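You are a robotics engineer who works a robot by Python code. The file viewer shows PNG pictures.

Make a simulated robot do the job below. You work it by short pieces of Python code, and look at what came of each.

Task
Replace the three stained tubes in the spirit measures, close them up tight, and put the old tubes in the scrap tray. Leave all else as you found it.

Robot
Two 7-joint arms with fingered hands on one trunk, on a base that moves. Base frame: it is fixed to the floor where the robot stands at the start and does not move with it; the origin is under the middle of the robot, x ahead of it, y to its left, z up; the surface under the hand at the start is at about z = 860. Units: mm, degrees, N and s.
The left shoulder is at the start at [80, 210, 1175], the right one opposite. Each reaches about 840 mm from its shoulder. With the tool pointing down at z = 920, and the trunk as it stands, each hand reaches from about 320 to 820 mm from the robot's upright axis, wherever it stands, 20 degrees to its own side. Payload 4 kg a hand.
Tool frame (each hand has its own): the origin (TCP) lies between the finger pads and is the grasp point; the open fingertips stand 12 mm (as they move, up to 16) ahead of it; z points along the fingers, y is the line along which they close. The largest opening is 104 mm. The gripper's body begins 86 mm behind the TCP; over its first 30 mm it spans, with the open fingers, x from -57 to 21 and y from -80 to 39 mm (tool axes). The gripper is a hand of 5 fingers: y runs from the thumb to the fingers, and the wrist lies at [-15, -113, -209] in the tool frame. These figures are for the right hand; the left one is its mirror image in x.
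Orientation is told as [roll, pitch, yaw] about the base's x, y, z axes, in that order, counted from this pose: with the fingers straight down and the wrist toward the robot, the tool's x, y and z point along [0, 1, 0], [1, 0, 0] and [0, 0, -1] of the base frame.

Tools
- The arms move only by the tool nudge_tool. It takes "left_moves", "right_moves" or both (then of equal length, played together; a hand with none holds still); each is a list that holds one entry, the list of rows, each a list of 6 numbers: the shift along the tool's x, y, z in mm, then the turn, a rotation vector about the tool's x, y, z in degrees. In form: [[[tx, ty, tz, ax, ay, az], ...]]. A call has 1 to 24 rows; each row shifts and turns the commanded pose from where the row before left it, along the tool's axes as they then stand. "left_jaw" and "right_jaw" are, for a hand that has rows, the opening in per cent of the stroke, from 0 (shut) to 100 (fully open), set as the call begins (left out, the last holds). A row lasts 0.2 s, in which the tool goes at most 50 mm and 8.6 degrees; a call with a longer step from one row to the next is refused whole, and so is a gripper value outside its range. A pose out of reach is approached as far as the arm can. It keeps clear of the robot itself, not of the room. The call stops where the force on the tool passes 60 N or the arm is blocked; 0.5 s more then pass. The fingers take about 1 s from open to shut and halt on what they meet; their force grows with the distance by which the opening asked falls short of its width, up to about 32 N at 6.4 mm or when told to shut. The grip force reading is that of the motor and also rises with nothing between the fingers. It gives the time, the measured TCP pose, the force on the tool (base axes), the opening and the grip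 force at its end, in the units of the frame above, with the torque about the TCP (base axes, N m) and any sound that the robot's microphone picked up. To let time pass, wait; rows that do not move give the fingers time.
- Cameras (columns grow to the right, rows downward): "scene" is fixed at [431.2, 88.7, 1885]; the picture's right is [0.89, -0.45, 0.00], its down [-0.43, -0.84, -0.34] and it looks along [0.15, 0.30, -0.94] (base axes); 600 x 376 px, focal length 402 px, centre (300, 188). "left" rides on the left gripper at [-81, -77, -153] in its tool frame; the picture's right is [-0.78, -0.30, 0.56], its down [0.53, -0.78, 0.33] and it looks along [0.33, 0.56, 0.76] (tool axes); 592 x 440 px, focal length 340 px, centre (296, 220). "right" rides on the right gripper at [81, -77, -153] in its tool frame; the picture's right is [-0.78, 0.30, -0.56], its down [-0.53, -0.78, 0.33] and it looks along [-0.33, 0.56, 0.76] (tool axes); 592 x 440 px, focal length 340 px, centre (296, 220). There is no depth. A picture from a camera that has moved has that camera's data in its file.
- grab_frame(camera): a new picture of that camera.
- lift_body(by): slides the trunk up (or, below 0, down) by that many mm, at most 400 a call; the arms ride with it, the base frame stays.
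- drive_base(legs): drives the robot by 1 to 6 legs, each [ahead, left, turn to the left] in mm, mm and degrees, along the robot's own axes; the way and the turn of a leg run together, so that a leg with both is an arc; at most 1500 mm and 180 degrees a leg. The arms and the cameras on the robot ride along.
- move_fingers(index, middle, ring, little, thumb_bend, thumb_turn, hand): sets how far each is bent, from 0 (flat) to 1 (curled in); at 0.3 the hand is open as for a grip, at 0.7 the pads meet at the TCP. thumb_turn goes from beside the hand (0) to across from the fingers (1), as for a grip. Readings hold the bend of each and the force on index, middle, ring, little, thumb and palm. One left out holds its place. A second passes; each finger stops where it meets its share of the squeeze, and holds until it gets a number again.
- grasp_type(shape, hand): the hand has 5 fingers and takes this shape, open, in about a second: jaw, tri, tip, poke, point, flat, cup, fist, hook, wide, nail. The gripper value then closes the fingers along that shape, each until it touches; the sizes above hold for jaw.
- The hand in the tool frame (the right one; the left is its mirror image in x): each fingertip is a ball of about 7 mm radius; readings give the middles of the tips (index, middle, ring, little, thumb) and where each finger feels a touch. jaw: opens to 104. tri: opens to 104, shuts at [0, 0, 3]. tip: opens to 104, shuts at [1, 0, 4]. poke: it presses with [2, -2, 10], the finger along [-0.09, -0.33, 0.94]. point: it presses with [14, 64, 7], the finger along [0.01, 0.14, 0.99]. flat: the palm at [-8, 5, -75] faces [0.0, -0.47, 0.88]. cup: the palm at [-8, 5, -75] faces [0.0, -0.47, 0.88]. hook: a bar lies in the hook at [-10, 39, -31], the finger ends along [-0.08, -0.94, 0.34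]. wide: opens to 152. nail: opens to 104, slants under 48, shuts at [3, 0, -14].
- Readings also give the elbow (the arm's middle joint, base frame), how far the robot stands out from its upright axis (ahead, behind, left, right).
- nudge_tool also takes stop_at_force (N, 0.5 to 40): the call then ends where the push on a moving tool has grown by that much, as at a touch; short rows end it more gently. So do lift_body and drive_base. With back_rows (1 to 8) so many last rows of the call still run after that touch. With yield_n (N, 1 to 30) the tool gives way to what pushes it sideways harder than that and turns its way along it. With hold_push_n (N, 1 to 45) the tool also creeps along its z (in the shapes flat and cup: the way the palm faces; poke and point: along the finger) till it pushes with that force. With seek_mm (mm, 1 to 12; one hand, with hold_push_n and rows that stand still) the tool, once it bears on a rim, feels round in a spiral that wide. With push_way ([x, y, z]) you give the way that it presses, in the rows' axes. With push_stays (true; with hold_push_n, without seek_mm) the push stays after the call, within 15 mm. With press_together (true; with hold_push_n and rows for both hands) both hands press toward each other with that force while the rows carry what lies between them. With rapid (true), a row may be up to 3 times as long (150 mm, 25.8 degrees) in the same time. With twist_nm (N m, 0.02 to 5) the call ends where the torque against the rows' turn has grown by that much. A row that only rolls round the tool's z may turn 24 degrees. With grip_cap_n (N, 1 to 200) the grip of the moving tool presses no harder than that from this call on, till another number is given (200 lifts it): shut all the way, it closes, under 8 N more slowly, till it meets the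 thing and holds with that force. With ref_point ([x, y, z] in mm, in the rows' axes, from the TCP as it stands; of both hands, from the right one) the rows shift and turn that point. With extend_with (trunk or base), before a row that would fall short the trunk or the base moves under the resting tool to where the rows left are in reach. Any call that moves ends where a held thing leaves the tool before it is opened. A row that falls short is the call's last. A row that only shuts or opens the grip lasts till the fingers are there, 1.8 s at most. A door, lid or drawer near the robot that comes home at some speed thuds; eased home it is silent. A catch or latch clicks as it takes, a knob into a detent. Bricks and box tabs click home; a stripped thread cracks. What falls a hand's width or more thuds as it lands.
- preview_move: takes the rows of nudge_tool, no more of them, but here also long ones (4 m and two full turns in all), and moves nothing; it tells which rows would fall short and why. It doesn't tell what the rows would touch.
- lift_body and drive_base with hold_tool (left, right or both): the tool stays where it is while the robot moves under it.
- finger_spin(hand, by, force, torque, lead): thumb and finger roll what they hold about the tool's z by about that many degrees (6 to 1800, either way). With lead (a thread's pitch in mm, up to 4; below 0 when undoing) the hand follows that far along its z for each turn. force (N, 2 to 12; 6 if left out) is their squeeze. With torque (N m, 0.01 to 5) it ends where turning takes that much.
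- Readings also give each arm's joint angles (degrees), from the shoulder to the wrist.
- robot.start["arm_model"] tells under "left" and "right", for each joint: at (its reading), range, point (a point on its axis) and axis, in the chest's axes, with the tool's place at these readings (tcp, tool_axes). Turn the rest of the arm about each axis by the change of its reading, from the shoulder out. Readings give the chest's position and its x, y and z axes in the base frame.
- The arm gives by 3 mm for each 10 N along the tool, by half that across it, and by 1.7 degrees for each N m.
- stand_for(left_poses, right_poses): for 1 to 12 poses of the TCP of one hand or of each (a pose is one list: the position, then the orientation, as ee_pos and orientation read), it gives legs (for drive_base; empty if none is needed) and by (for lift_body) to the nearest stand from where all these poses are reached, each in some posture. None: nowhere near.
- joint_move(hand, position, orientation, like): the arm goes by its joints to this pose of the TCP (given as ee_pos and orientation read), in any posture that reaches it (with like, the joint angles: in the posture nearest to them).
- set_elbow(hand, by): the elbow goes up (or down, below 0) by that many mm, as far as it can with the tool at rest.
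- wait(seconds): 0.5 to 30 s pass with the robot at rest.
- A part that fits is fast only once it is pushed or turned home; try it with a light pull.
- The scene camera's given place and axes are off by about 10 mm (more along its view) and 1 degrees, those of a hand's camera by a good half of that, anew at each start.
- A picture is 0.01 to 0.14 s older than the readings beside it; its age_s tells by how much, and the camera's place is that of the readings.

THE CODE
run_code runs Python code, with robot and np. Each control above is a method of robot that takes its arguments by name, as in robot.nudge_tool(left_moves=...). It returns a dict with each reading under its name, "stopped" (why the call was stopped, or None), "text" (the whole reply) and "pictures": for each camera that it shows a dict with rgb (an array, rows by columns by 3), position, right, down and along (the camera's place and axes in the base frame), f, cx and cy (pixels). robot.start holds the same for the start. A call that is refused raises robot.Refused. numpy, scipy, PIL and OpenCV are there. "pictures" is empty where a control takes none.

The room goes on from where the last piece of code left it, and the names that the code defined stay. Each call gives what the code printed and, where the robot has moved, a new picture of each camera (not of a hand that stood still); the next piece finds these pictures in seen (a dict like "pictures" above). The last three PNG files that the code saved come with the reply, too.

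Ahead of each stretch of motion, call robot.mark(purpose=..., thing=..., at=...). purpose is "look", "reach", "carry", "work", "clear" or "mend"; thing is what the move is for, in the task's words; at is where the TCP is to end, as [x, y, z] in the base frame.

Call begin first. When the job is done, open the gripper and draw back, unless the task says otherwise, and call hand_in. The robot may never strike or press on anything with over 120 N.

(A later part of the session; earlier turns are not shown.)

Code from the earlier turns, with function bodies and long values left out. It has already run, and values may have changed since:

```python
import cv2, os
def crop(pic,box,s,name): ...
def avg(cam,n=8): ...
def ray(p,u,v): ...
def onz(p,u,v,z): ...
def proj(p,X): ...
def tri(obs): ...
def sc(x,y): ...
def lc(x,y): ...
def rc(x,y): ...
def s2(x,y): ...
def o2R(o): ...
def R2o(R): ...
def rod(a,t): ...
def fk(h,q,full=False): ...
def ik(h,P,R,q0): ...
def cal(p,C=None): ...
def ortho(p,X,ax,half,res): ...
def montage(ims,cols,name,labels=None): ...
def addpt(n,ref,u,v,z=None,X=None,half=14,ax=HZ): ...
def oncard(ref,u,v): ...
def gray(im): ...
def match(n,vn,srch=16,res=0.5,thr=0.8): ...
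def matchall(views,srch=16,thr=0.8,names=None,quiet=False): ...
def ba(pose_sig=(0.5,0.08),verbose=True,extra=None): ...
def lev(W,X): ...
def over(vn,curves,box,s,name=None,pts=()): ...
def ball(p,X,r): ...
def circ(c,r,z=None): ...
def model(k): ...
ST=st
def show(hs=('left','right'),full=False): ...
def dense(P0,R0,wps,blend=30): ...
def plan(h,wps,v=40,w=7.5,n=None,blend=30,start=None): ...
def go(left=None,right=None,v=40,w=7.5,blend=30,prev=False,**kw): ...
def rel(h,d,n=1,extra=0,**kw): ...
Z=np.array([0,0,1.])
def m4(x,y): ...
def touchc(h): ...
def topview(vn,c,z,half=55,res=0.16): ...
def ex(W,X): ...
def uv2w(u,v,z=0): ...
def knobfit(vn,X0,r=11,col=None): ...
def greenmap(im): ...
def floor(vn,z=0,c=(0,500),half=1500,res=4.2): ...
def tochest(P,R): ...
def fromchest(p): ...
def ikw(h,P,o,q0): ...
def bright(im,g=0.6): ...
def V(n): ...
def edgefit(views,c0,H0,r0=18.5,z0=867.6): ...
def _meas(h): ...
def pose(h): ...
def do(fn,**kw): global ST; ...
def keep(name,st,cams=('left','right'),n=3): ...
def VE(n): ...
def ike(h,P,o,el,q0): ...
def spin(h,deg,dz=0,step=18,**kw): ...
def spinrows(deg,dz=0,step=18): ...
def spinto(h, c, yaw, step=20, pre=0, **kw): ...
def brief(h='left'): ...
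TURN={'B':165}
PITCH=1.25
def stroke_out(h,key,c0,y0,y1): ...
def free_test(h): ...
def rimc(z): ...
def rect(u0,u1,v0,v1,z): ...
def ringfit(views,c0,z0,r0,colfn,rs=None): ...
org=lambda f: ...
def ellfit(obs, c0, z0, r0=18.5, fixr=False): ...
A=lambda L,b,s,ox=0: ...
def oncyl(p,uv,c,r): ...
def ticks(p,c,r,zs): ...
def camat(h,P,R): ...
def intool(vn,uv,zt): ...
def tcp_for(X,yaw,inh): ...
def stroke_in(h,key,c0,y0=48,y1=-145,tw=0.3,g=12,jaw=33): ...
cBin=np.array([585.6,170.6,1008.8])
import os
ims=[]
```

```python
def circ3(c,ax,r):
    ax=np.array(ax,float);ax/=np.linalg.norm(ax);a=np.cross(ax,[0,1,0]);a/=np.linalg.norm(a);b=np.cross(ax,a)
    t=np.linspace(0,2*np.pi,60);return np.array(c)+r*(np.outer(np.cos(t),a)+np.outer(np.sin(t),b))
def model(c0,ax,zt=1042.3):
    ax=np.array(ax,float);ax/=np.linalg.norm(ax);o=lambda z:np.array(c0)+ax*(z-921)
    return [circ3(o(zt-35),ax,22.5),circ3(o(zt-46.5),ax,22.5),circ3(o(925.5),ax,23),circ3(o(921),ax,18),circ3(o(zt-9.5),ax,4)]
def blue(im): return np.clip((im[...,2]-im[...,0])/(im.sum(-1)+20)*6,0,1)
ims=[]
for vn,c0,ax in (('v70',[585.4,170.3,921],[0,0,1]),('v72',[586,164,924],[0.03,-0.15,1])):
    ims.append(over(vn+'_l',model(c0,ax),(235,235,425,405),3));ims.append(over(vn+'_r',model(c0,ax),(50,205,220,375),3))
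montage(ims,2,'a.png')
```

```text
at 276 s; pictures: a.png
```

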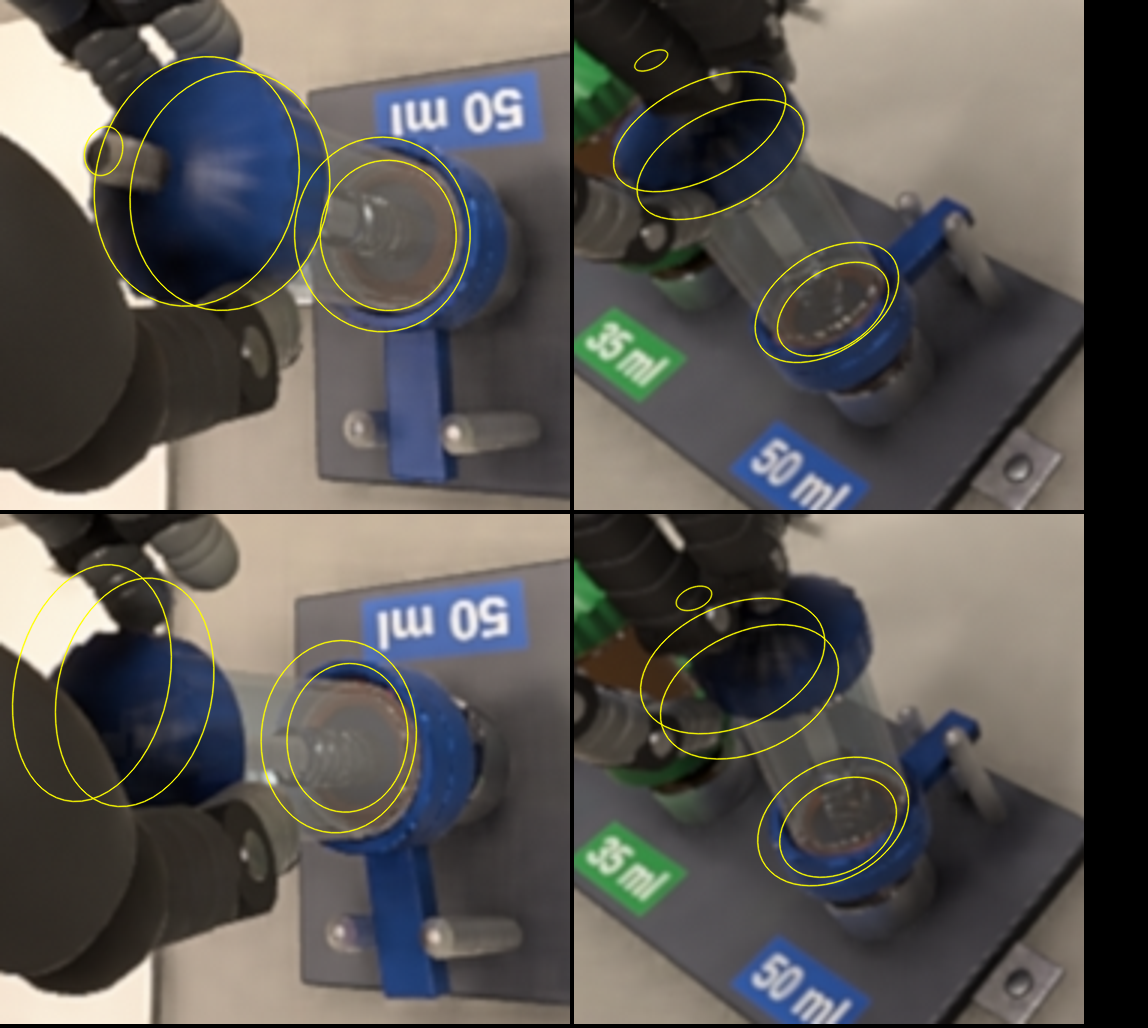

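```python
from scipy.optimize import least_squares
# outline points (zoomed px) : left pic 5x origin(235,235); right pic 6x origin(60,205)
L=lambda pts:np.array(pts)/5+[235,235]; Rr=lambda pts:np.array(pts)/6+[60,205]
capL_bot=L([(350,230),(385,280),(405,340),(409,400),(400,445)])
capL_top=L([(100,255),(150,207),(200,197)])
capR_bot=Rr([(260,405),(320,410),(390,397),(460,362),(520,310),(537,260)])
capR_top=Rr([(400,122),(450,128),(500,155)])
sealL=L([(590,281),(650,305),(690,360),(697,420),(675,485),(630,528),(570,540)])
sealR=Rr([(382,650),(420,677),(480,675),(550,642),(600,590),(608,555)])
def dist(p,cur,pts):
    uv=proj(p,cur);a=uv[:-1];b=uv[1:];out=[]
    for q in pts:
        t=np.clip(((q-a)*(b-a)).sum(1)/(((b-a)**2).sum(1)+1e-9),0,1);out.append(np.linalg.norm(a+(b-a)*t[:,None]-q,axis=1).min())
    return out
def res(x):
    M=model(x[:3],[x[3],x[4],1]);pl,pr=V('v72_l'),V('v72_r')
    return np.r_[dist(pl,M[1],capL_bot),dist(pl,M[0],capL_top),dist(pr,M[1],capR_bot),dist(pr,M[0],capR_top),dist(pl,M[3],sealL),dist(pr,M[3],sealR)]
r=least_squares(res,[589,166,923,0.12,-0.12]);print(r.x.round(3),np.abs(r.fun).mean())
x=r.x;ax=np.r_[x[3:],1];ax/=np.linalg.norm(ax);print('tilt',np.degrees(np.arccos(ax[2])),'cap c',x[:3]+ax*(1001.5-921))
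montage([over('v72_l',model(x[:3],ax),(235,235,425,405),3.5),over('v72_r',model(x[:3],ax),(50,205,220,375),3.5)],2,'a.png')
P,R=pose('left');print('cap in tool',R.T@(x[:3]+ax*(1001.5-921)-P))
```

```text
[ 5.91133e+02  1.67077e+02  9.21756e+02  1.14000e-01 -9.30000e-02] 1.0880530240123556
tilt 8.360795903517314 cap c [ 600.18701178  159.65766464 1001.39996316]
cap in tool [18.43367008 -4.3849545   3.18474989]
at 276 s; pictures: a.png
```

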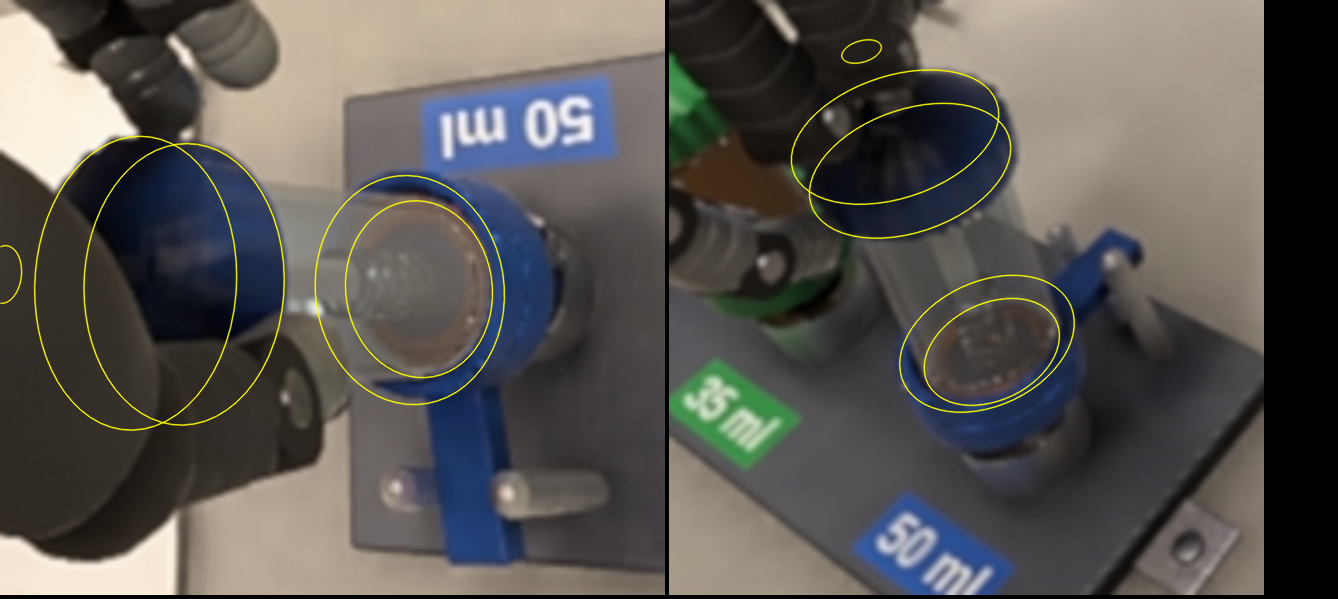

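```python
robot.mark(purpose='mend',thing='blue measure: let it stand upright again',at=[585.9,172.1,1004.6])
do('nudge_tool',left_moves=[[[0]*6]*2],left_jaw=58);brief('left')
keep('v73',ST,('left','right'),n=5)
M0=model([585.4,170.3,921],[0,0,1])
montage([over('v73_l',M0,(235,235,425,405),3.5),over('v73_r',M0,(50,205,220,375),3.5)],2,'a.png')
```

```text
277.1 left [585.9, 171.6, 1005.0] [0.0, -0.2, -144.4] F [-0.1, -0.2, -0.1] M [0.02, 0.01, 0.0] gap 60.9 g 0.0 tc [-1.4  0.5] | None []
at 277 s; pictures: scene, left, a.png
```

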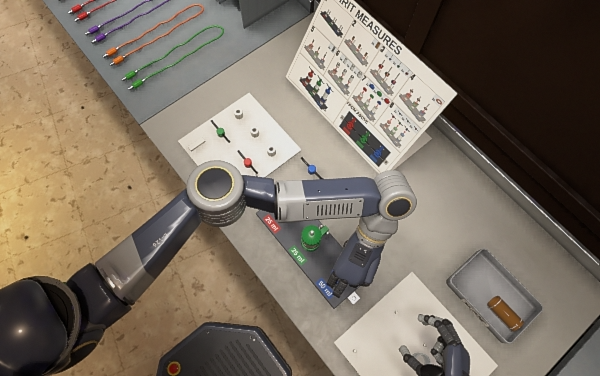

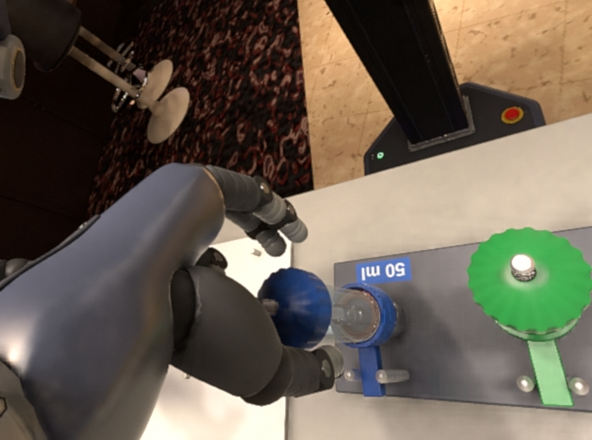

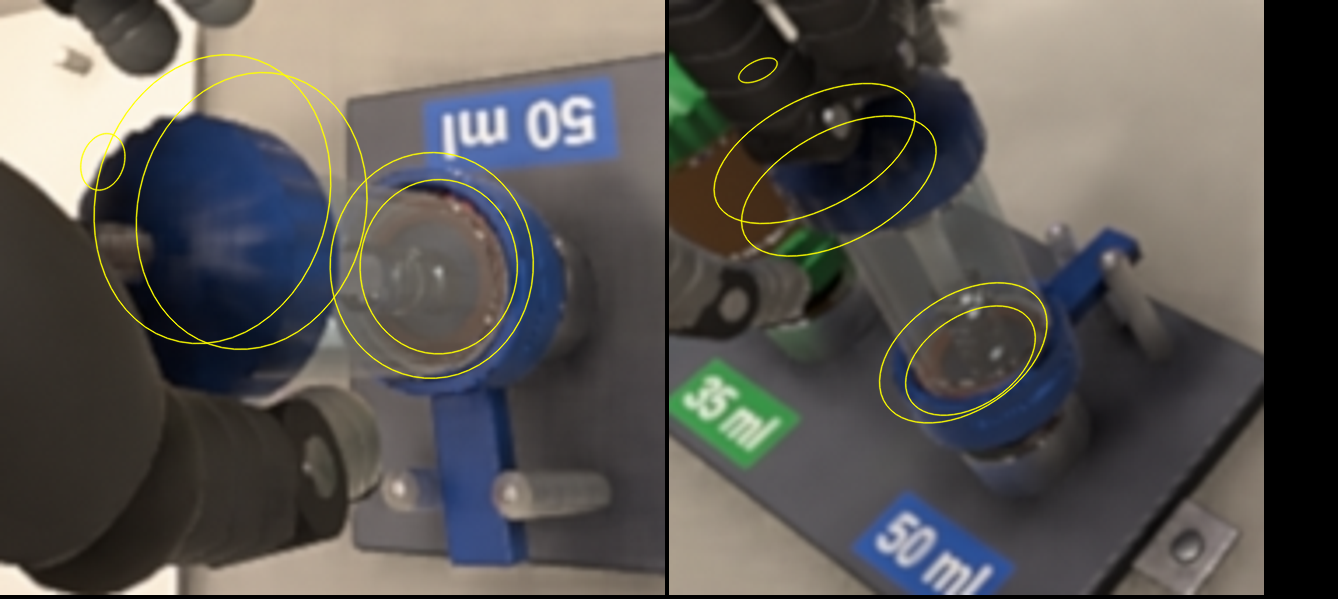

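```python
crop(OLD['v73_l'],(235,235,425,405),5,'b.png');crop(OLD['v73_r'],(60,205,220,365),6,'c.png')
from scipy.ndimage import map_coordinates
from scipy.spatial import ConvexHull
def capfit(views,c0,z0,colfn,ax=None,free_z=False,R=22.5):
    # fit the cap's outline (convex hull of its two rim circles) on a colour mask
    from scipy.optimize import minimize
    G=[(V(v),cv2.GaussianBlur(colfn(V(v)['rgb'].astype(np.float32)),(0,0),0.6)) for v in views]
    def f(x):
        c=np.r_[x[:2],z0+(x[2] if free_z else 0)];a=c-np.r_[AX0,876.];a/=np.linalg.norm(a);s=0
        for p,g in G:
            uv=np.vstack([proj(p,circ3(c+a*5.7,a,R)),proj(p,circ3(c-a*5.7,a,R))]);q=uv[ConvexHull(uv).vertices]
            m=(q+np.roll(q,-1,0))/2;d=np.roll(q,-1,0)-q;Ln=np.linalg.norm(d,axis=1);n=np.c_[d[:,1],-d[:,0]]/Ln[:,None]
            sm=lambda z:map_coordinates(g,[z[:,1]-.5,z[:,0]-.5],order=1,mode='nearest')
            s+=((sm(m-n*1.2)-sm(m+n*1.2))*Ln).sum()/Ln.sum()
        return -s
    best=None
    for k in range(6):
        x0=np.r_[c0[:2],0]+np.r_[np.random.randn(2)*2.5,0]*(k>0)
        r=minimize(f,x0,method='Nelder-Mead',options=dict(initial_simplex=np.vstack([x0,x0+np.eye(3)*2]),xatol=.05,fatol=1e-4))
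        if best is None or r.fun<best.fun:best=r
    return best.x.round(1),round(best.fun,3)
AX0=np.array([585.4,170.3])
for vs in (['v73_l'],['v73_r'],['v73_l','v73_r']): print(vs,capfit(vs,[594,166],1001.5,blue))
print(capfit(['v73_l','v73_r'],[594,166],1001.5,blue,free_z=True))
x=capfit(['v73_l','v73_r'],[594,166],1001.5,blue)[0]
c=np.r_[x[:2],1001.5];a=c-np.r_[AX0,876.];a/=np.linalg.norm(a)
M=model(c-a*80.5,a)
montage([over('v73_l',M,(235,235,425,405),3.5),over('v73_r',M,(50,205,220,375),3.5)],2,'a.png')
```

```text
['v73_l'] (array([596. , 167.8,  -1.4]), np.float64(-0.315))
['v73_r'] (array([595.6, 166.3,  -2.3]), np.float64(-0.29))
['v73_l', 'v73_r'] (array([595.8, 167.2,  -4.8]), np.float64(-0.554))
(array([595.8, 167.2,  -1. ]), np.float64(-0.623))
at 277 s; pictures: b.png, c.png, a.png
```

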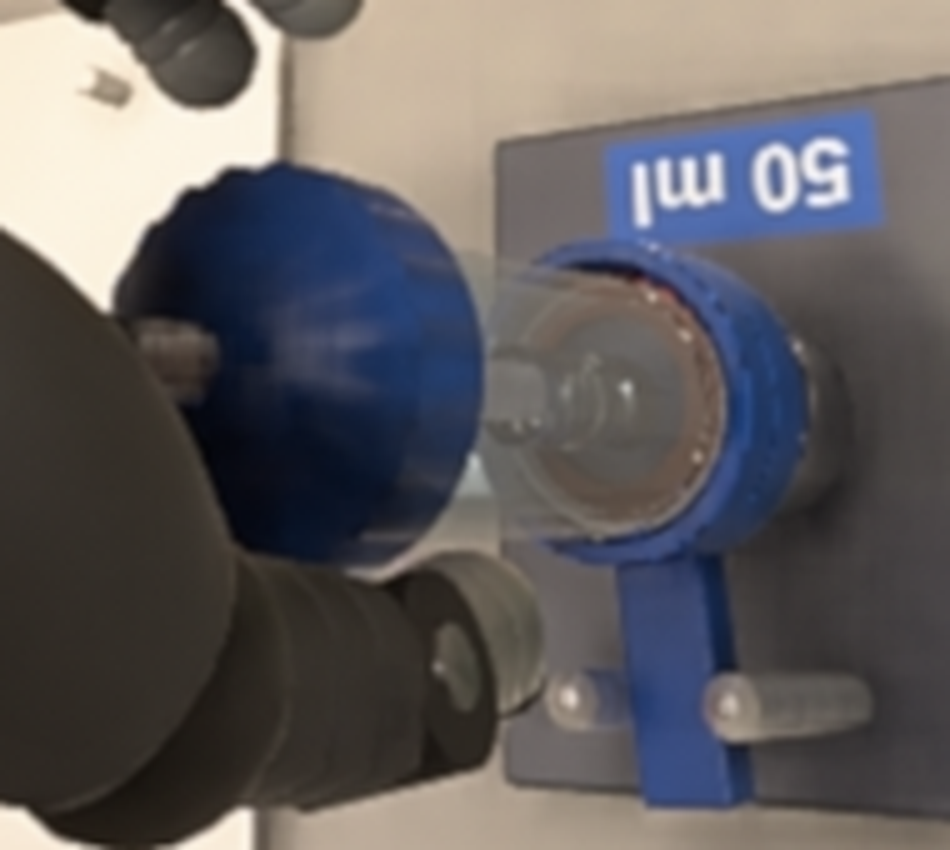

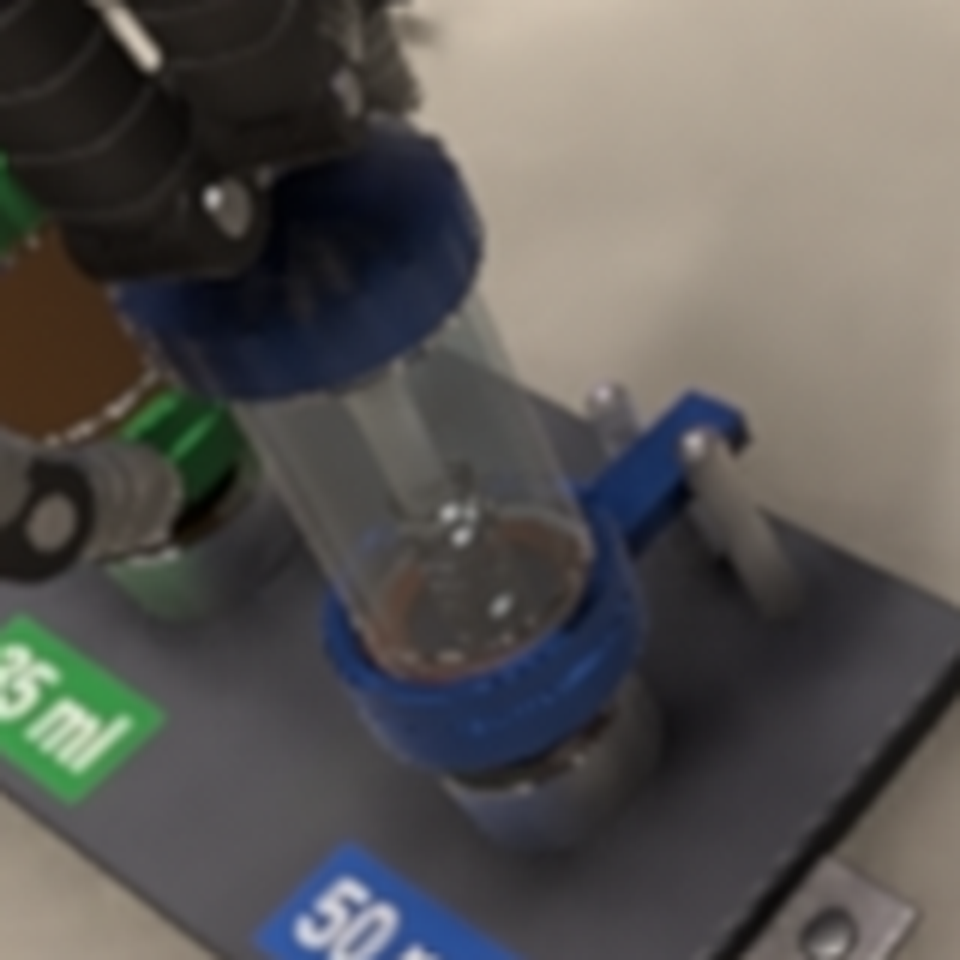

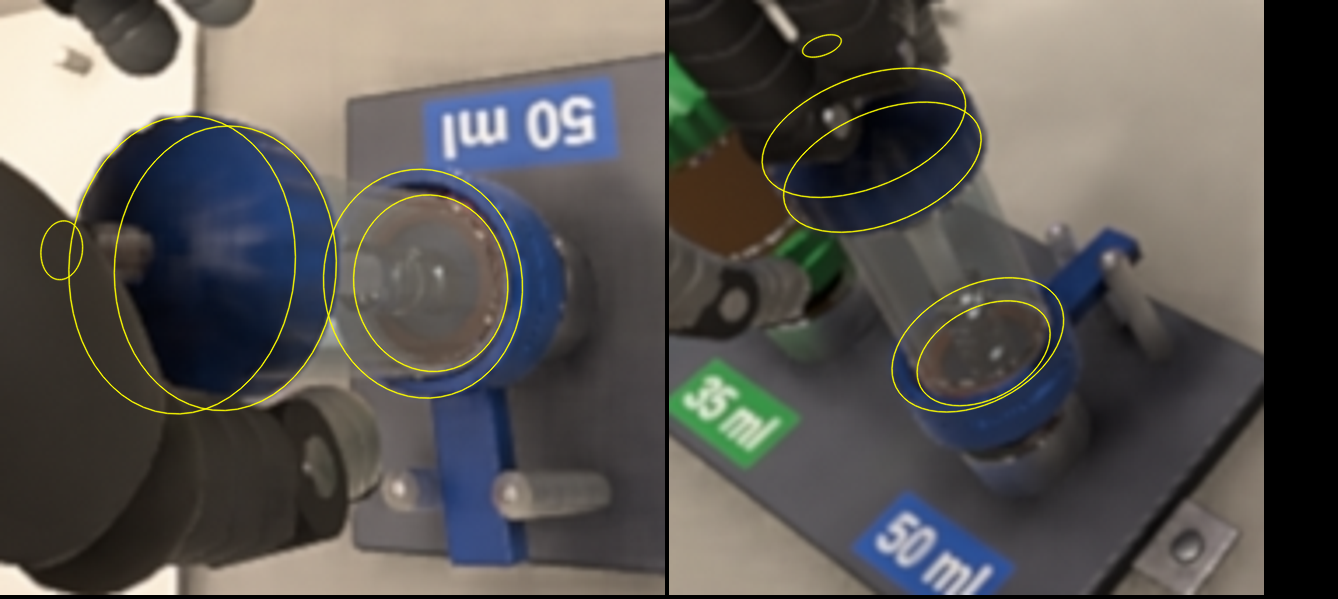

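```python
robot.mark(purpose='mend',thing='blue measure: set upright by its cap',at=[585.4,170.3,1004.5])
spinto('left',[594.5,167.6,1004.6],-12,step=22,left_jaw=60);brief('left')
if not ST['stopped']:
    do('nudge_tool',left_moves=[[[0]*6]],left_jaw=33,grip_cap_n=10);brief('left')
    P,R=pose('left');tc=touchc('left')[2]
    rel('left',np.r_[np.array([585.4,170.4])-tc[:2],-0.3],n=3,stop_at_force=8);brief('left')
keep('v74',ST,('left','right'),n=4)
montage([over('v74_l',M0,(235,235,425,405),3.5),over('v74_r',M0,(50,205,220,375),3.5)],2,'a.png')
```

```text
279.3 left [592.7, 167.4, 1006.0] [-0.4, 0.0, -11.8] F [-0.6, 0.2, 0.0] M [0.03, 0.01, 0.01] gap 63.8 g 0.1 tc [-2.7  0.3] | None []
280.6 left [592.5, 167.5, 1006.2] [-0.4, 0.1, -11.8] F [0.6, -0.1, 1.1] M [0.05, 0.03, 0.0] gap 36.5 g 10.3 tc [-1.  -1.3] | None []
281.9 left [587.9, 171.5, 1004.6] [-0.4, -0.2, -11.8] F [0.6, -2.0, 0.2] M [-0.04, -0.14, 0.01] gap 37.3 g 10.1 tc [-0.3 -1.4] | None []
at 282 s; pictures: scene, left, a.png
```

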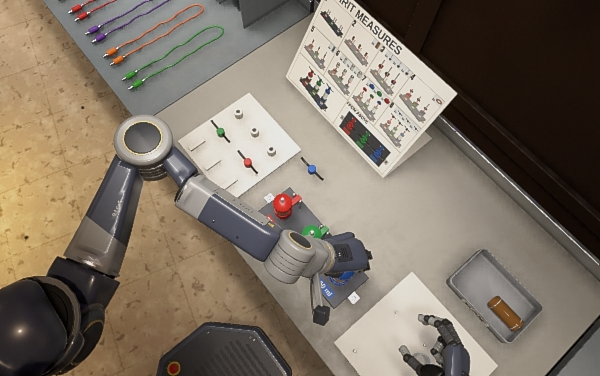

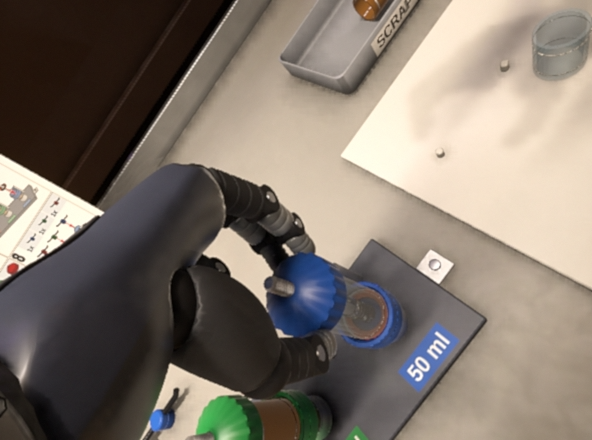

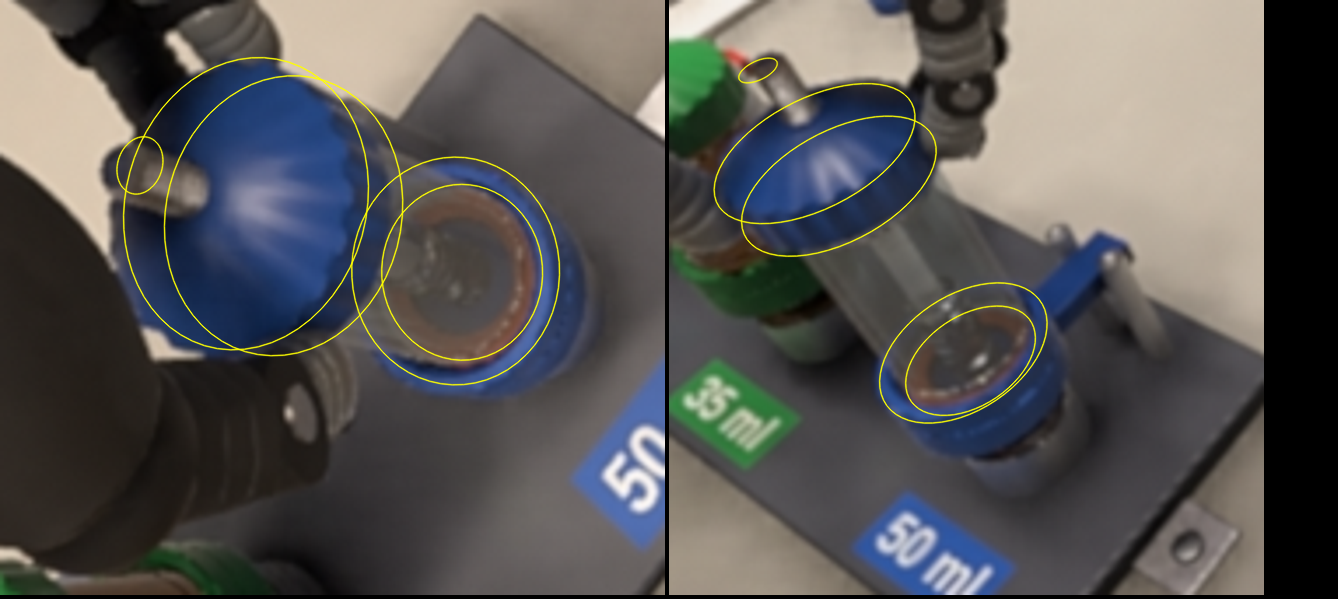

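```python
robot.mark(purpose='work',thing='blue cap (50 ml measure): tighten',at=[586,170.5,1004.6])
tc=touchc('left')[0]
do('nudge_tool',left_moves=[[[0]*6]+[[0,0,0,0,0,5]]*8],left_jaw=0,grip_cap_n=24,twist_nm=0.35,ref_point=[float(tc[0]),float(tc[1]),0]);brief('left');show(('left',),True)
keep('v75',ST,('left','right'),n=4)
montage([over('v75_l',M0,(235,235,425,405),3.5),over('v75_r',M0,(50,205,220,375),3.5)],2,'a.png')
```

```text
283.6 left [588.4, 173.5, 1006.1] [0.1, -0.3, -29.2] F [-0.1, 1.9, 0.8] M [0.01, -0.1, 0.39] gap 33.0 g 24.2 tc [-3.9 -1.4] | stopped in row 6 (left hand): the torque grew by the amount asked; the comm []
t 283.6 stopped: stopped in row 6 (left hand): the torque grew by the amount asked; the commanded pose is now the measured one
  left [588.4, 173.5, 1006.1] [0.1, -0.3, -29.2] F [-0.1, 1.9, 0.8] M [0.01, -0.1, 0.39] gap 33.0 grip 24.2 [11.1, 18.4, 0.0, 0.0, 27.3, 0.0]
   tips [[-9.4, 24.5, 3.8], [8.9, 21.8, 2.8], [25.6, -4.0, -65.2], [37.2, -6.4, -70.8], [-7.4, -27.7, 2.8]] q [32.9, 89.0, -98.2, 97.5, 69.3, -48.4, 31.3] elb [325.1, 488.6, 1256.4]
   > left_touch: [[-8.5, 19.8, 3.7], [6.7, 18.8, 5.9], -, -, [-5.4, -24.3, 2.6]]
   > left joints allow a turn about the tool's z of: [160.0, -170.0]
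   > stopped in row 6 (left hand): the torque grew by the amount asked; the commanded pose is now the measured one
at 284 s; pictures: scene, left, a.png
```

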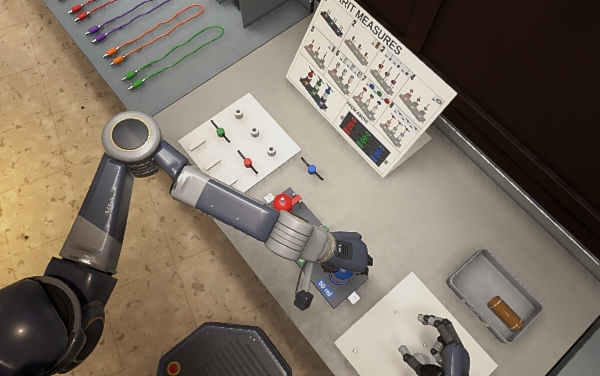

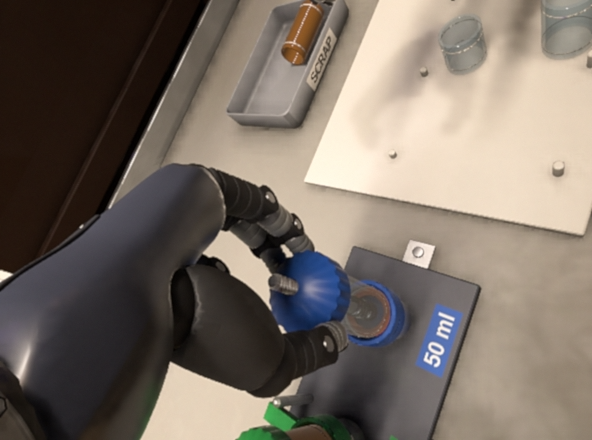

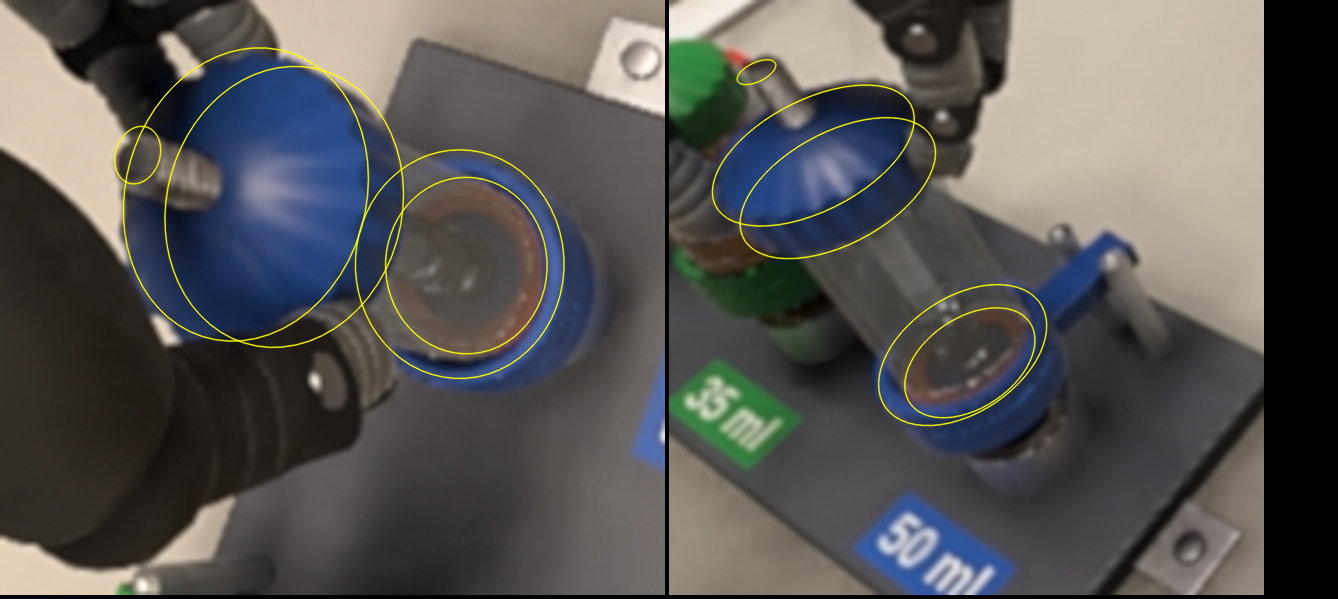

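```python
def unroll(vn,c,r,z0,z1,a0=0,a1=360,s=4,sz=8):
    p=V(vn);A=np.radians(np.arange(a0,a1,1/s));zz=np.arange(z1,z0,-1/sz)
    X=np.stack(np.broadcast_arrays(c[0]+r*np.cos(A)[None],c[1]+r*np.sin(A)[None],zz[:,None]),-1)
    uv=proj(p,X.reshape(-1,3)).reshape(len(zz),len(A),2).astype(np.float32)
    return cv2.remap(p['rgb'],uv[...,0]-.5,uv[...,1]-.5,cv2.INTER_CUBIC)
ims=[]
for vn in ('v74','v75'):
    x=capfit([vn+'_l',vn+'_r'],[586,171],1001,blue,free_z=True)[0];print(x)
    for s in 'lr':
        im=unroll(vn+'_'+s,x,22.3,994+x[2],1012+x[2],150,330,s=6)
        ims.append(np.clip(im.astype(float)*1.8,0,255).astype(np.uint8))
montage([ims[0],ims[2],ims[1],ims[3]],1,'a.png')
```

```text
[ 5.863e+02  1.727e+02 -4.000e-01]
[584.2 171.3   0.6]
at 284 s; pictures: a.png
```

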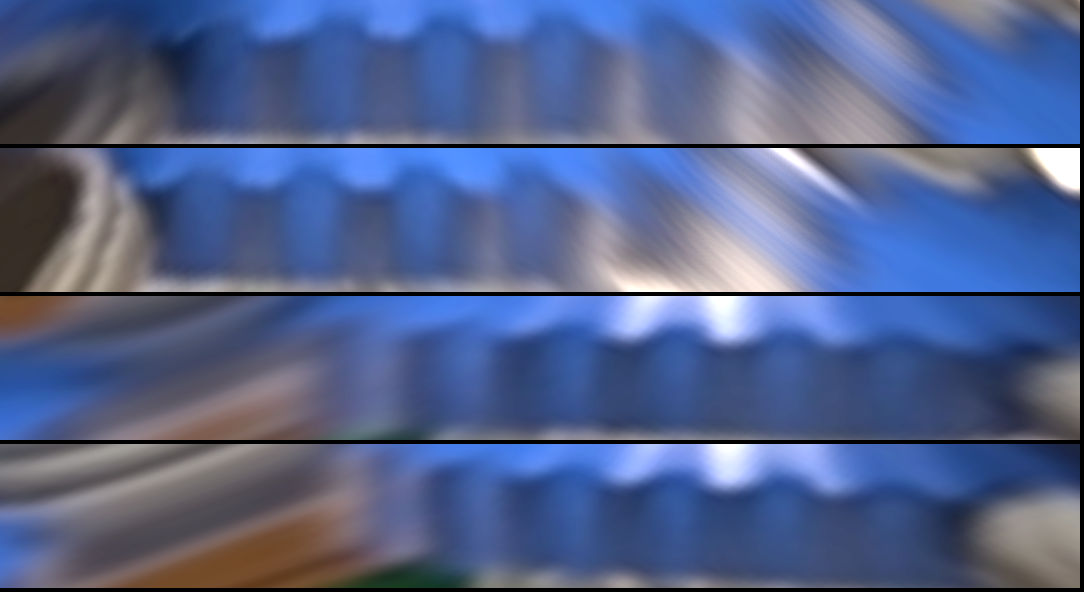

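```python
def green(im): return np.clip((im[...,1]-np.maximum(im[...,0],im[...,2]))/(im.sum(-1)+20)*6,0,1)
def red(im): return np.clip(((im[...,0]-np.maximum(im[...,1],im[...,2]))/(im.sum(-1)+20)-0.25)*4,0,1)
AX0=np.array([562.2,272.9])
for vs in (['v69_l'],['v70_l'],['v73_l'],['v69_l','v70_l','v73_l','v74_l']): print(vs,capfit(vs,[562,273],978.3,green,free_z=len(vs)>1))
MG=model([562.2,272.9,921],[0,0,1],1019.2)
montage([over('v73_l',MG,(450,210,592,420),3),over('v69_l',MG,(450,220,592,430),3),over('v74_l',MG,(170,340,350,440),3)],3,'a.png')
go(left=[([587,172,1052],-35),([562.2,272.9,1052],-110),([562.2,272.9,1020],-125)],prev=True)
```

```text
['v69_l'] (array([560.2, 273.6,  -1. ]), np.float64(-0.412))
['v70_l'] (array([561.1, 274.5,   0.8]), np.float64(-0.452))
['v73_l'] (array([5.607e+02, 2.740e+02, 5.000e-01]), np.float64(-0.497))
['v69_l', 'v70_l', 'v73_l', 'v74_l'] (array([560.9, 274.1,   0.9]), np.float64(-1.554))
15 every row is in reach
left fingertips at the last pose, as now bent (base frame): [[541.0, 257.0, 1015.0], [557.0, 249.0, 1016.0], [585.0, 261.0, 1084.0], [596.0, 255.0, 1090.0], [573.0, 299.0, 1016.0]]
at 284 s; pictures: scene, a.png
```

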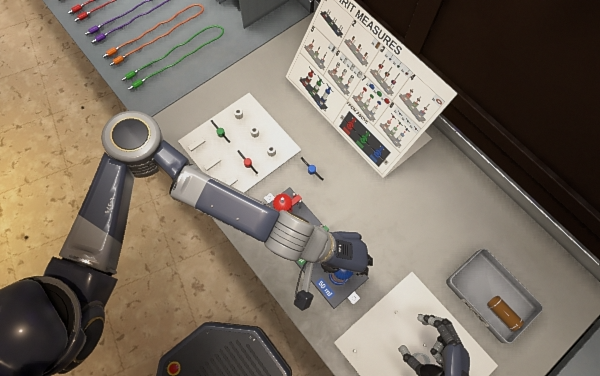

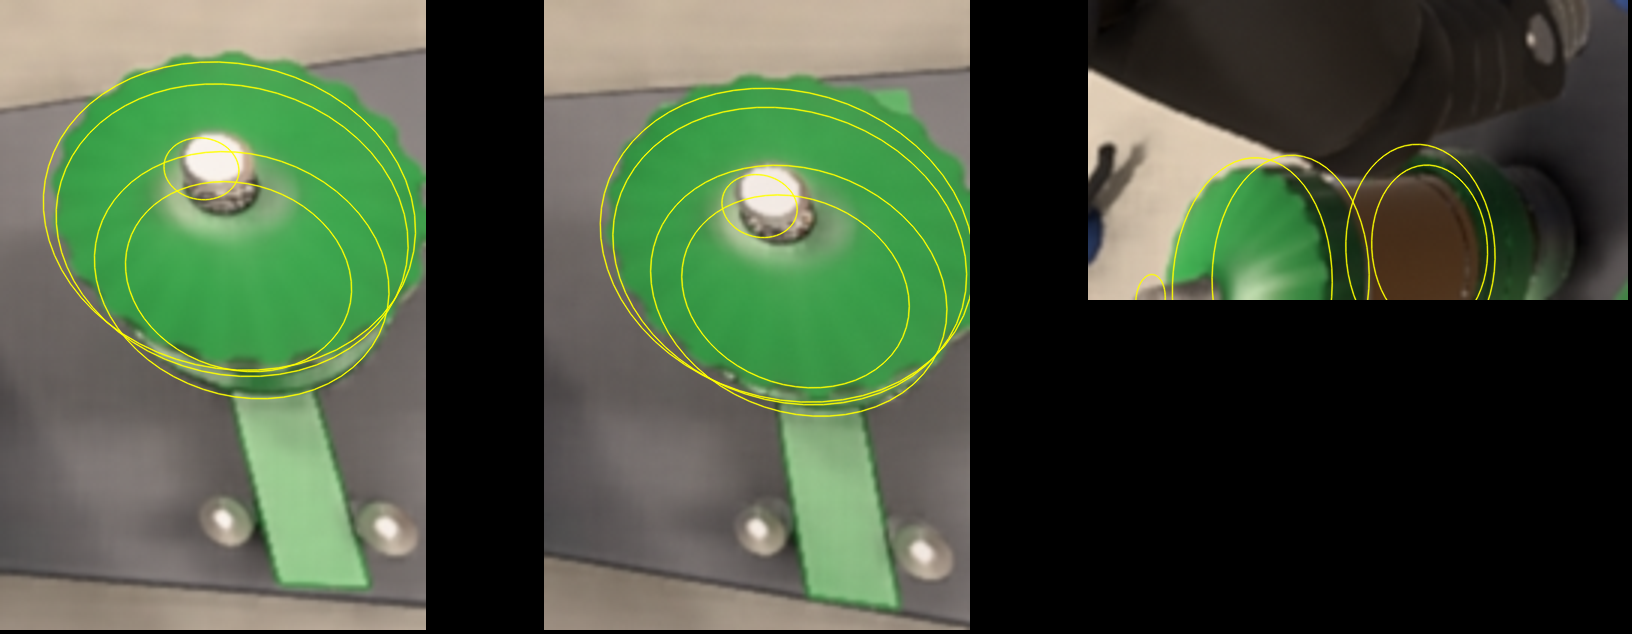

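```python
robot.mark(purpose='clear',thing='blue cap',at=[586,171,1052])
do('nudge_tool',left_moves=[[[0]*6]],left_jaw=58);brief('left')
keep('v76',ST,('right',),n=4)
cG=np.array([561.3,273.7,982.8])
robot.mark(purpose='reach',thing='green cap (35 ml measure)',at=cG.tolist())
go(left=[([586,171.5,1056],-38),(np.r_[cG[:2],1052],-120),(np.r_[cG[:2],1015],-140)],w=8.3,blend=25);brief('left')
keep('v77',ST,('left','right'),n=4)
AX0=np.array([562.2,272.9]);print(capfit(['v77_l'],[562,273],979,green))
AX0=np.array([585.4,170.3]);print('blue',capfit(['v77_r'],[585,171],1001,blue),capfit(['v76_r'],[585,171],1001,blue))
MG=model([561.3,273.7,921],[0,0,1],1019.6)
montage([over('v77_l',MG,(270,225,460,395),3.5),over('v77_r',M0+MG,(0,170,220,375),3)],2,'a.png')
```

```text
285.1 left [588.0, 172.5, 1004.4] [-0.2, -0.1, -29.8] F [-0.3, -0.8, -0.5] M [0.03, -0.02, -0.01] gap 60.1 g 0.1 tc [ 1.5 -0.7] | None []
288.6 left [562.5, 272.8, 1013.7] [0.1, 0.1, -140.6] F [0.3, 0.5, 0.0] M [0.0, 0.03, -0.02] gap 60.6 g 0.1 tc [ 1.5 -0.7] | None []
(array([560.7, 273.7,   2.1]), np.float64(-0.466))
blue (array([585.7, 172.2, -14.4]), np.float64(-0.512)) (array([584.9, 171.8,   1.3]), np.float64(-0.476))
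at 289 s; pictures: scene, left, a.png
```

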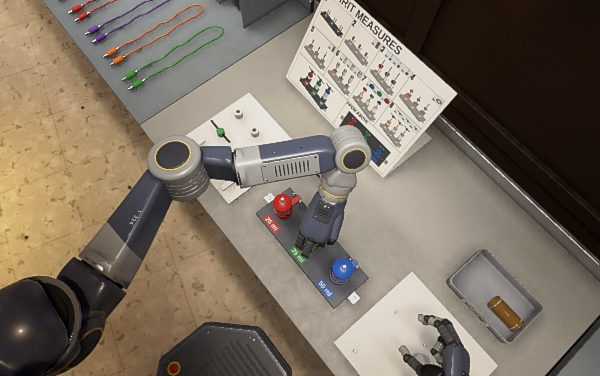

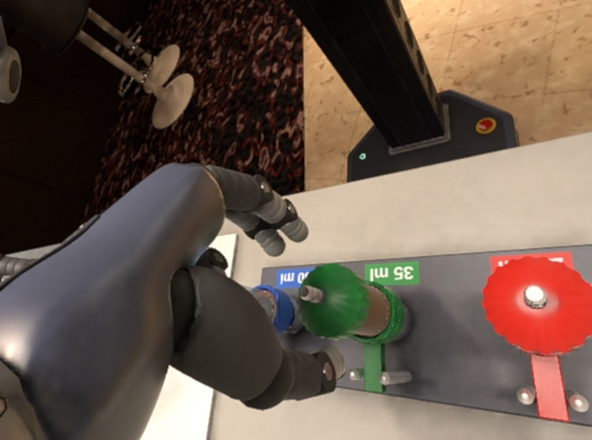

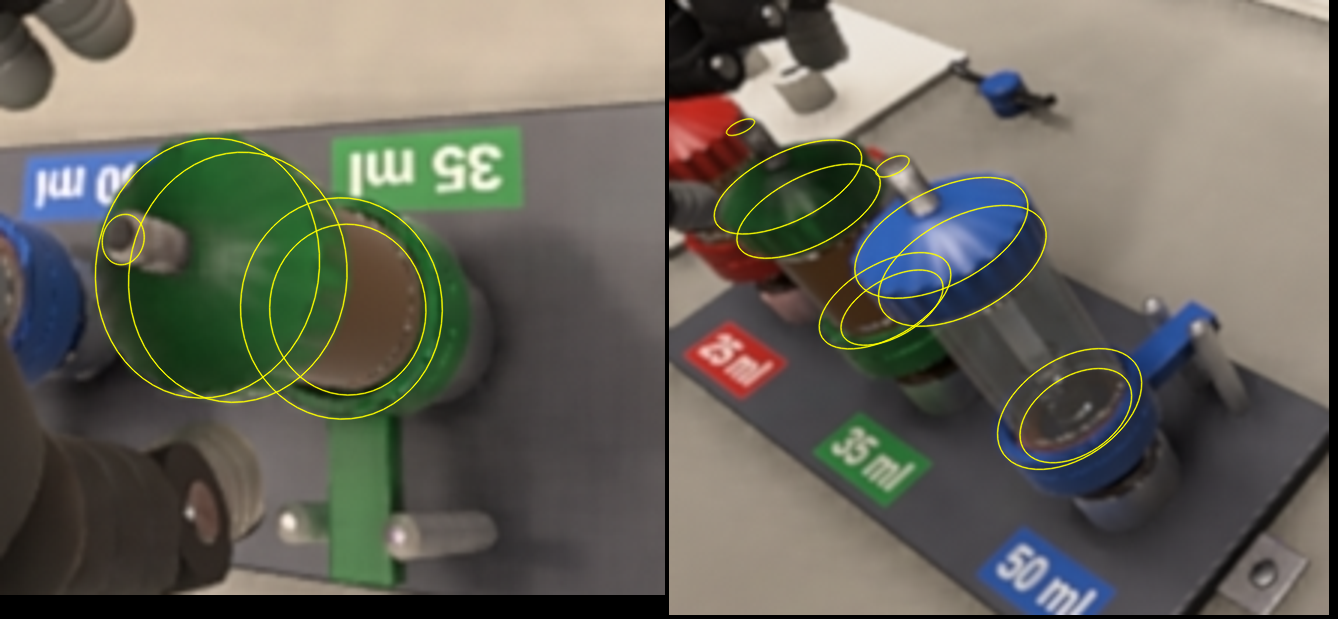

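```python
cG=np.array([561.1,273.7,982.8])
go(left=[(cG,-140)],v=18);brief('left')
robot.mark(purpose='work',thing='green cap (35 ml measure): unscrew',at=cG.tolist())
do('nudge_tool',left_moves=[[[0]*6]*3+[[0,0,0,0,0,-4]]*7],left_jaw=0,grip_cap_n=24,twist_nm=0.28);brief('left');show(('left',),True)
```

```text
289.5 left [562.5, 272.2, 981.5] [0.1, 0.0, -140.6] F [0.2, 0.5, 0.9] M [0.0, 0.02, 0.01] gap 60.6 g 0.1 tc [ 1.5 -0.7] | None []
292.5 left [561.7, 271.6, 982.4] [-0.3, -0.1, -125.5] F [-0.9, -0.6, 0.2] M [0.05, -0.01, -0.33] gap 31.6 g 24.0 tc [ 2.4 -0.4] | stopped in row 8 (left hand): the torque grew by the amount asked; the comm []
t 292.5 stopped: stopped in row 8 (left hand): the torque grew by the amount asked; the commanded pose is now the measured one
  left [561.7, 271.6, 982.4] [-0.3, -0.1, -125.5] F [-0.9, -0.6, 0.2] M [0.05, -0.01, -0.33] gap 31.6 grip 24.0 [12.5, 11.4, 0.1, 0.0, 21.4, 0.1]
   tips [[-10.3, 23.5, 3.2], [9.1, 25.8, 4.3], [24.1, -4.6, -65.8], [37.3, -5.9, -69.6], [4.6, -27.3, 3.0]] q [24.2, 79.1, -84.4, 52.2, 112.9, -100.3, -107.9] elb [352.6, 453.0, 1203.2]
   > left_touch: [[-8.4, 19.3, 4.8], [9.4, 21.8, 3.9], -, -, [4.2, -22.2, 3.6]]
   > left joints allow a turn about the tool's z of: [70.0, -260.0]
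   > stopped in row 8 (left hand): the torque grew by the amount asked; the commanded pose is now the measured one
at 292 s; pictures: scene, left
```

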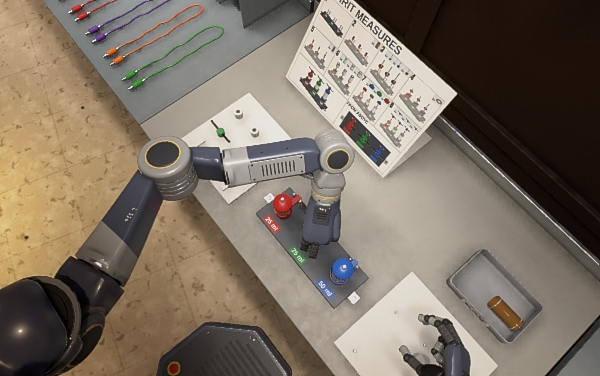

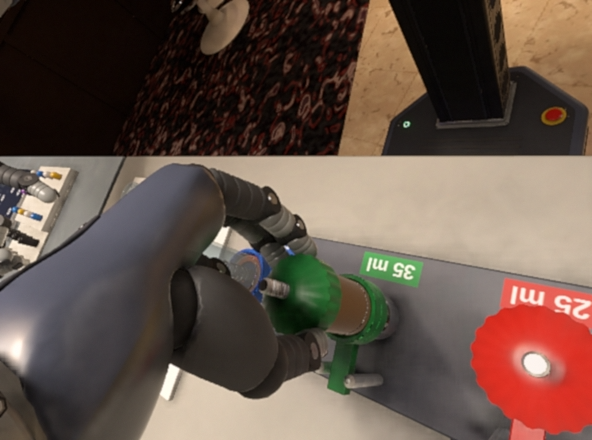

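```python
do('nudge_tool',left_moves=[[[0,0,0,0,0,-3]]*6],twist_nm=0.13);brief('left');show(('left',),True)
```

```text
294.2 left [562.4, 272.7, 983.8] [-0.5, -0.2, -107.2] F [0.5, -0.4, 1.5] M [-0.03, 0.02, 0.02] gap 32.2 g 24.2 tc [ 1.9 -0.5] | None []
t 294.2 stopped: None
  left [562.4, 272.7, 983.8] [-0.5, -0.2, -107.2] F [0.5, -0.4, 1.5] M [-0.03, 0.02, 0.02] gap 32.2 grip 24.2 [13.7, 11.2, 0.1, 0.1, 23.7, 0.1]
   tips [[-9.5, 23.5, 4.0], [10.8, 24.5, 3.0], [24.1, -4.6, -65.8], [37.3, -5.9, -69.6], [-4.1, -26.4, 3.0]] q [31.6, 77.4, -83.7, 60.9, 113.1, -90.3, -91.1] elb [328.3, 481.4, 1194.4]
   > left_touch: [[-8.7, 19.7, 5.1], [9.3, 20.5, 2.4], -, -, [-2.9, -21.9, 2.9]]
   > left joints allow a turn about the tool's z of: [90.0, -240.0]
at 294 s; pictures: scene, left
```

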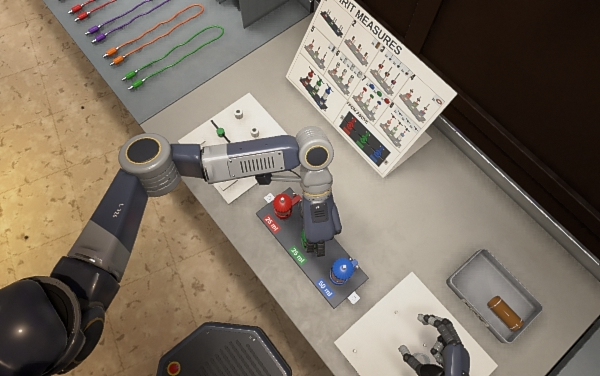

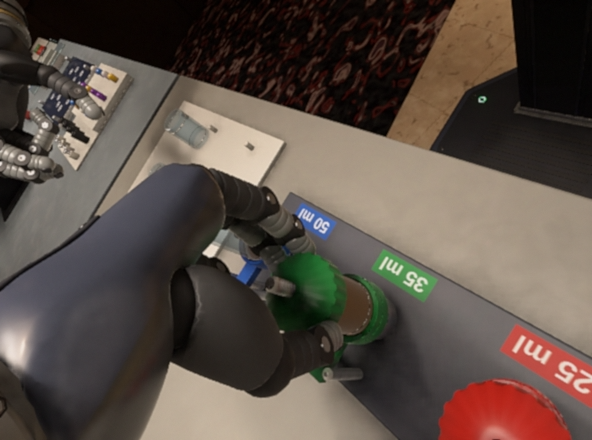

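```python
TURN['G']=30.
cG=np.array([561.5,273.3,982.6])
y=R2o(pose('left')[1])[2];TURN['G']+=48-y
spinto('left',cG+Z*(TURN['G']/360*PITCH),48,step=19,grip_cap_n=12,twist_nm=0.4);brief('left')
def stroke_out2(h,key,c0,y0=-146,y1=48,g=12,jaw=33):
    spinto(h,c0+Z*(TURN[key]/360*PITCH),y0,step=23,pre=1,**{h+'_jaw':54})
    if ST['stopped']: brief(h);return False
    TURN[key]+=y1-y0
    spinto(h,c0+Z*(TURN[key]/360*PITCH),y1,step=19,pre=2,grip_cap_n=g,twist_nm=0.35,**{h+'_jaw':jaw});brief(h);print('   turned',TURN[key])
    return not ST['stopped']
if not ST['stopped']:
    for i in range(2):
        if not stroke_out2('left','G',cG): break
keep('v78',ST,('left','right'),n=3)
montage([over('v78_l',MG,(235,225,425,395),3.5),over('v78_r',M0+MG,(0,170,220,375),3)],2,'a.png')
```

```text
296.9 left [561.7, 272.9, 985.3] [-0.2, -0.1, 48.3] F [0.1, -0.4, 2.5] M [0.03, -0.04, -0.04] gap 34.5 g 12.4 tc [ 2.  -0.6] | None []
305.1 left [561.2, 274.1, 983.5] [0.3, 0.1, 48.2] F [-0.6, -0.7, 0.5] M [-0.07, 0.0, -0.04] gap 38.2 g 8.1 tc [2.2 0.8] | None []
   turned 379.48525749766566
313.2 left [560.1, 273.8, 984.5] [-0.1, -0.1, 48.1] F [-0.7, -0.3, -0.2] M [-0.02, 0.0, -0.02] gap 36.9 g 12.0 tc [2.8 0. ] | None []
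   turned 573.4852574976657
at 313 s; pictures: scene, left, a.png
```

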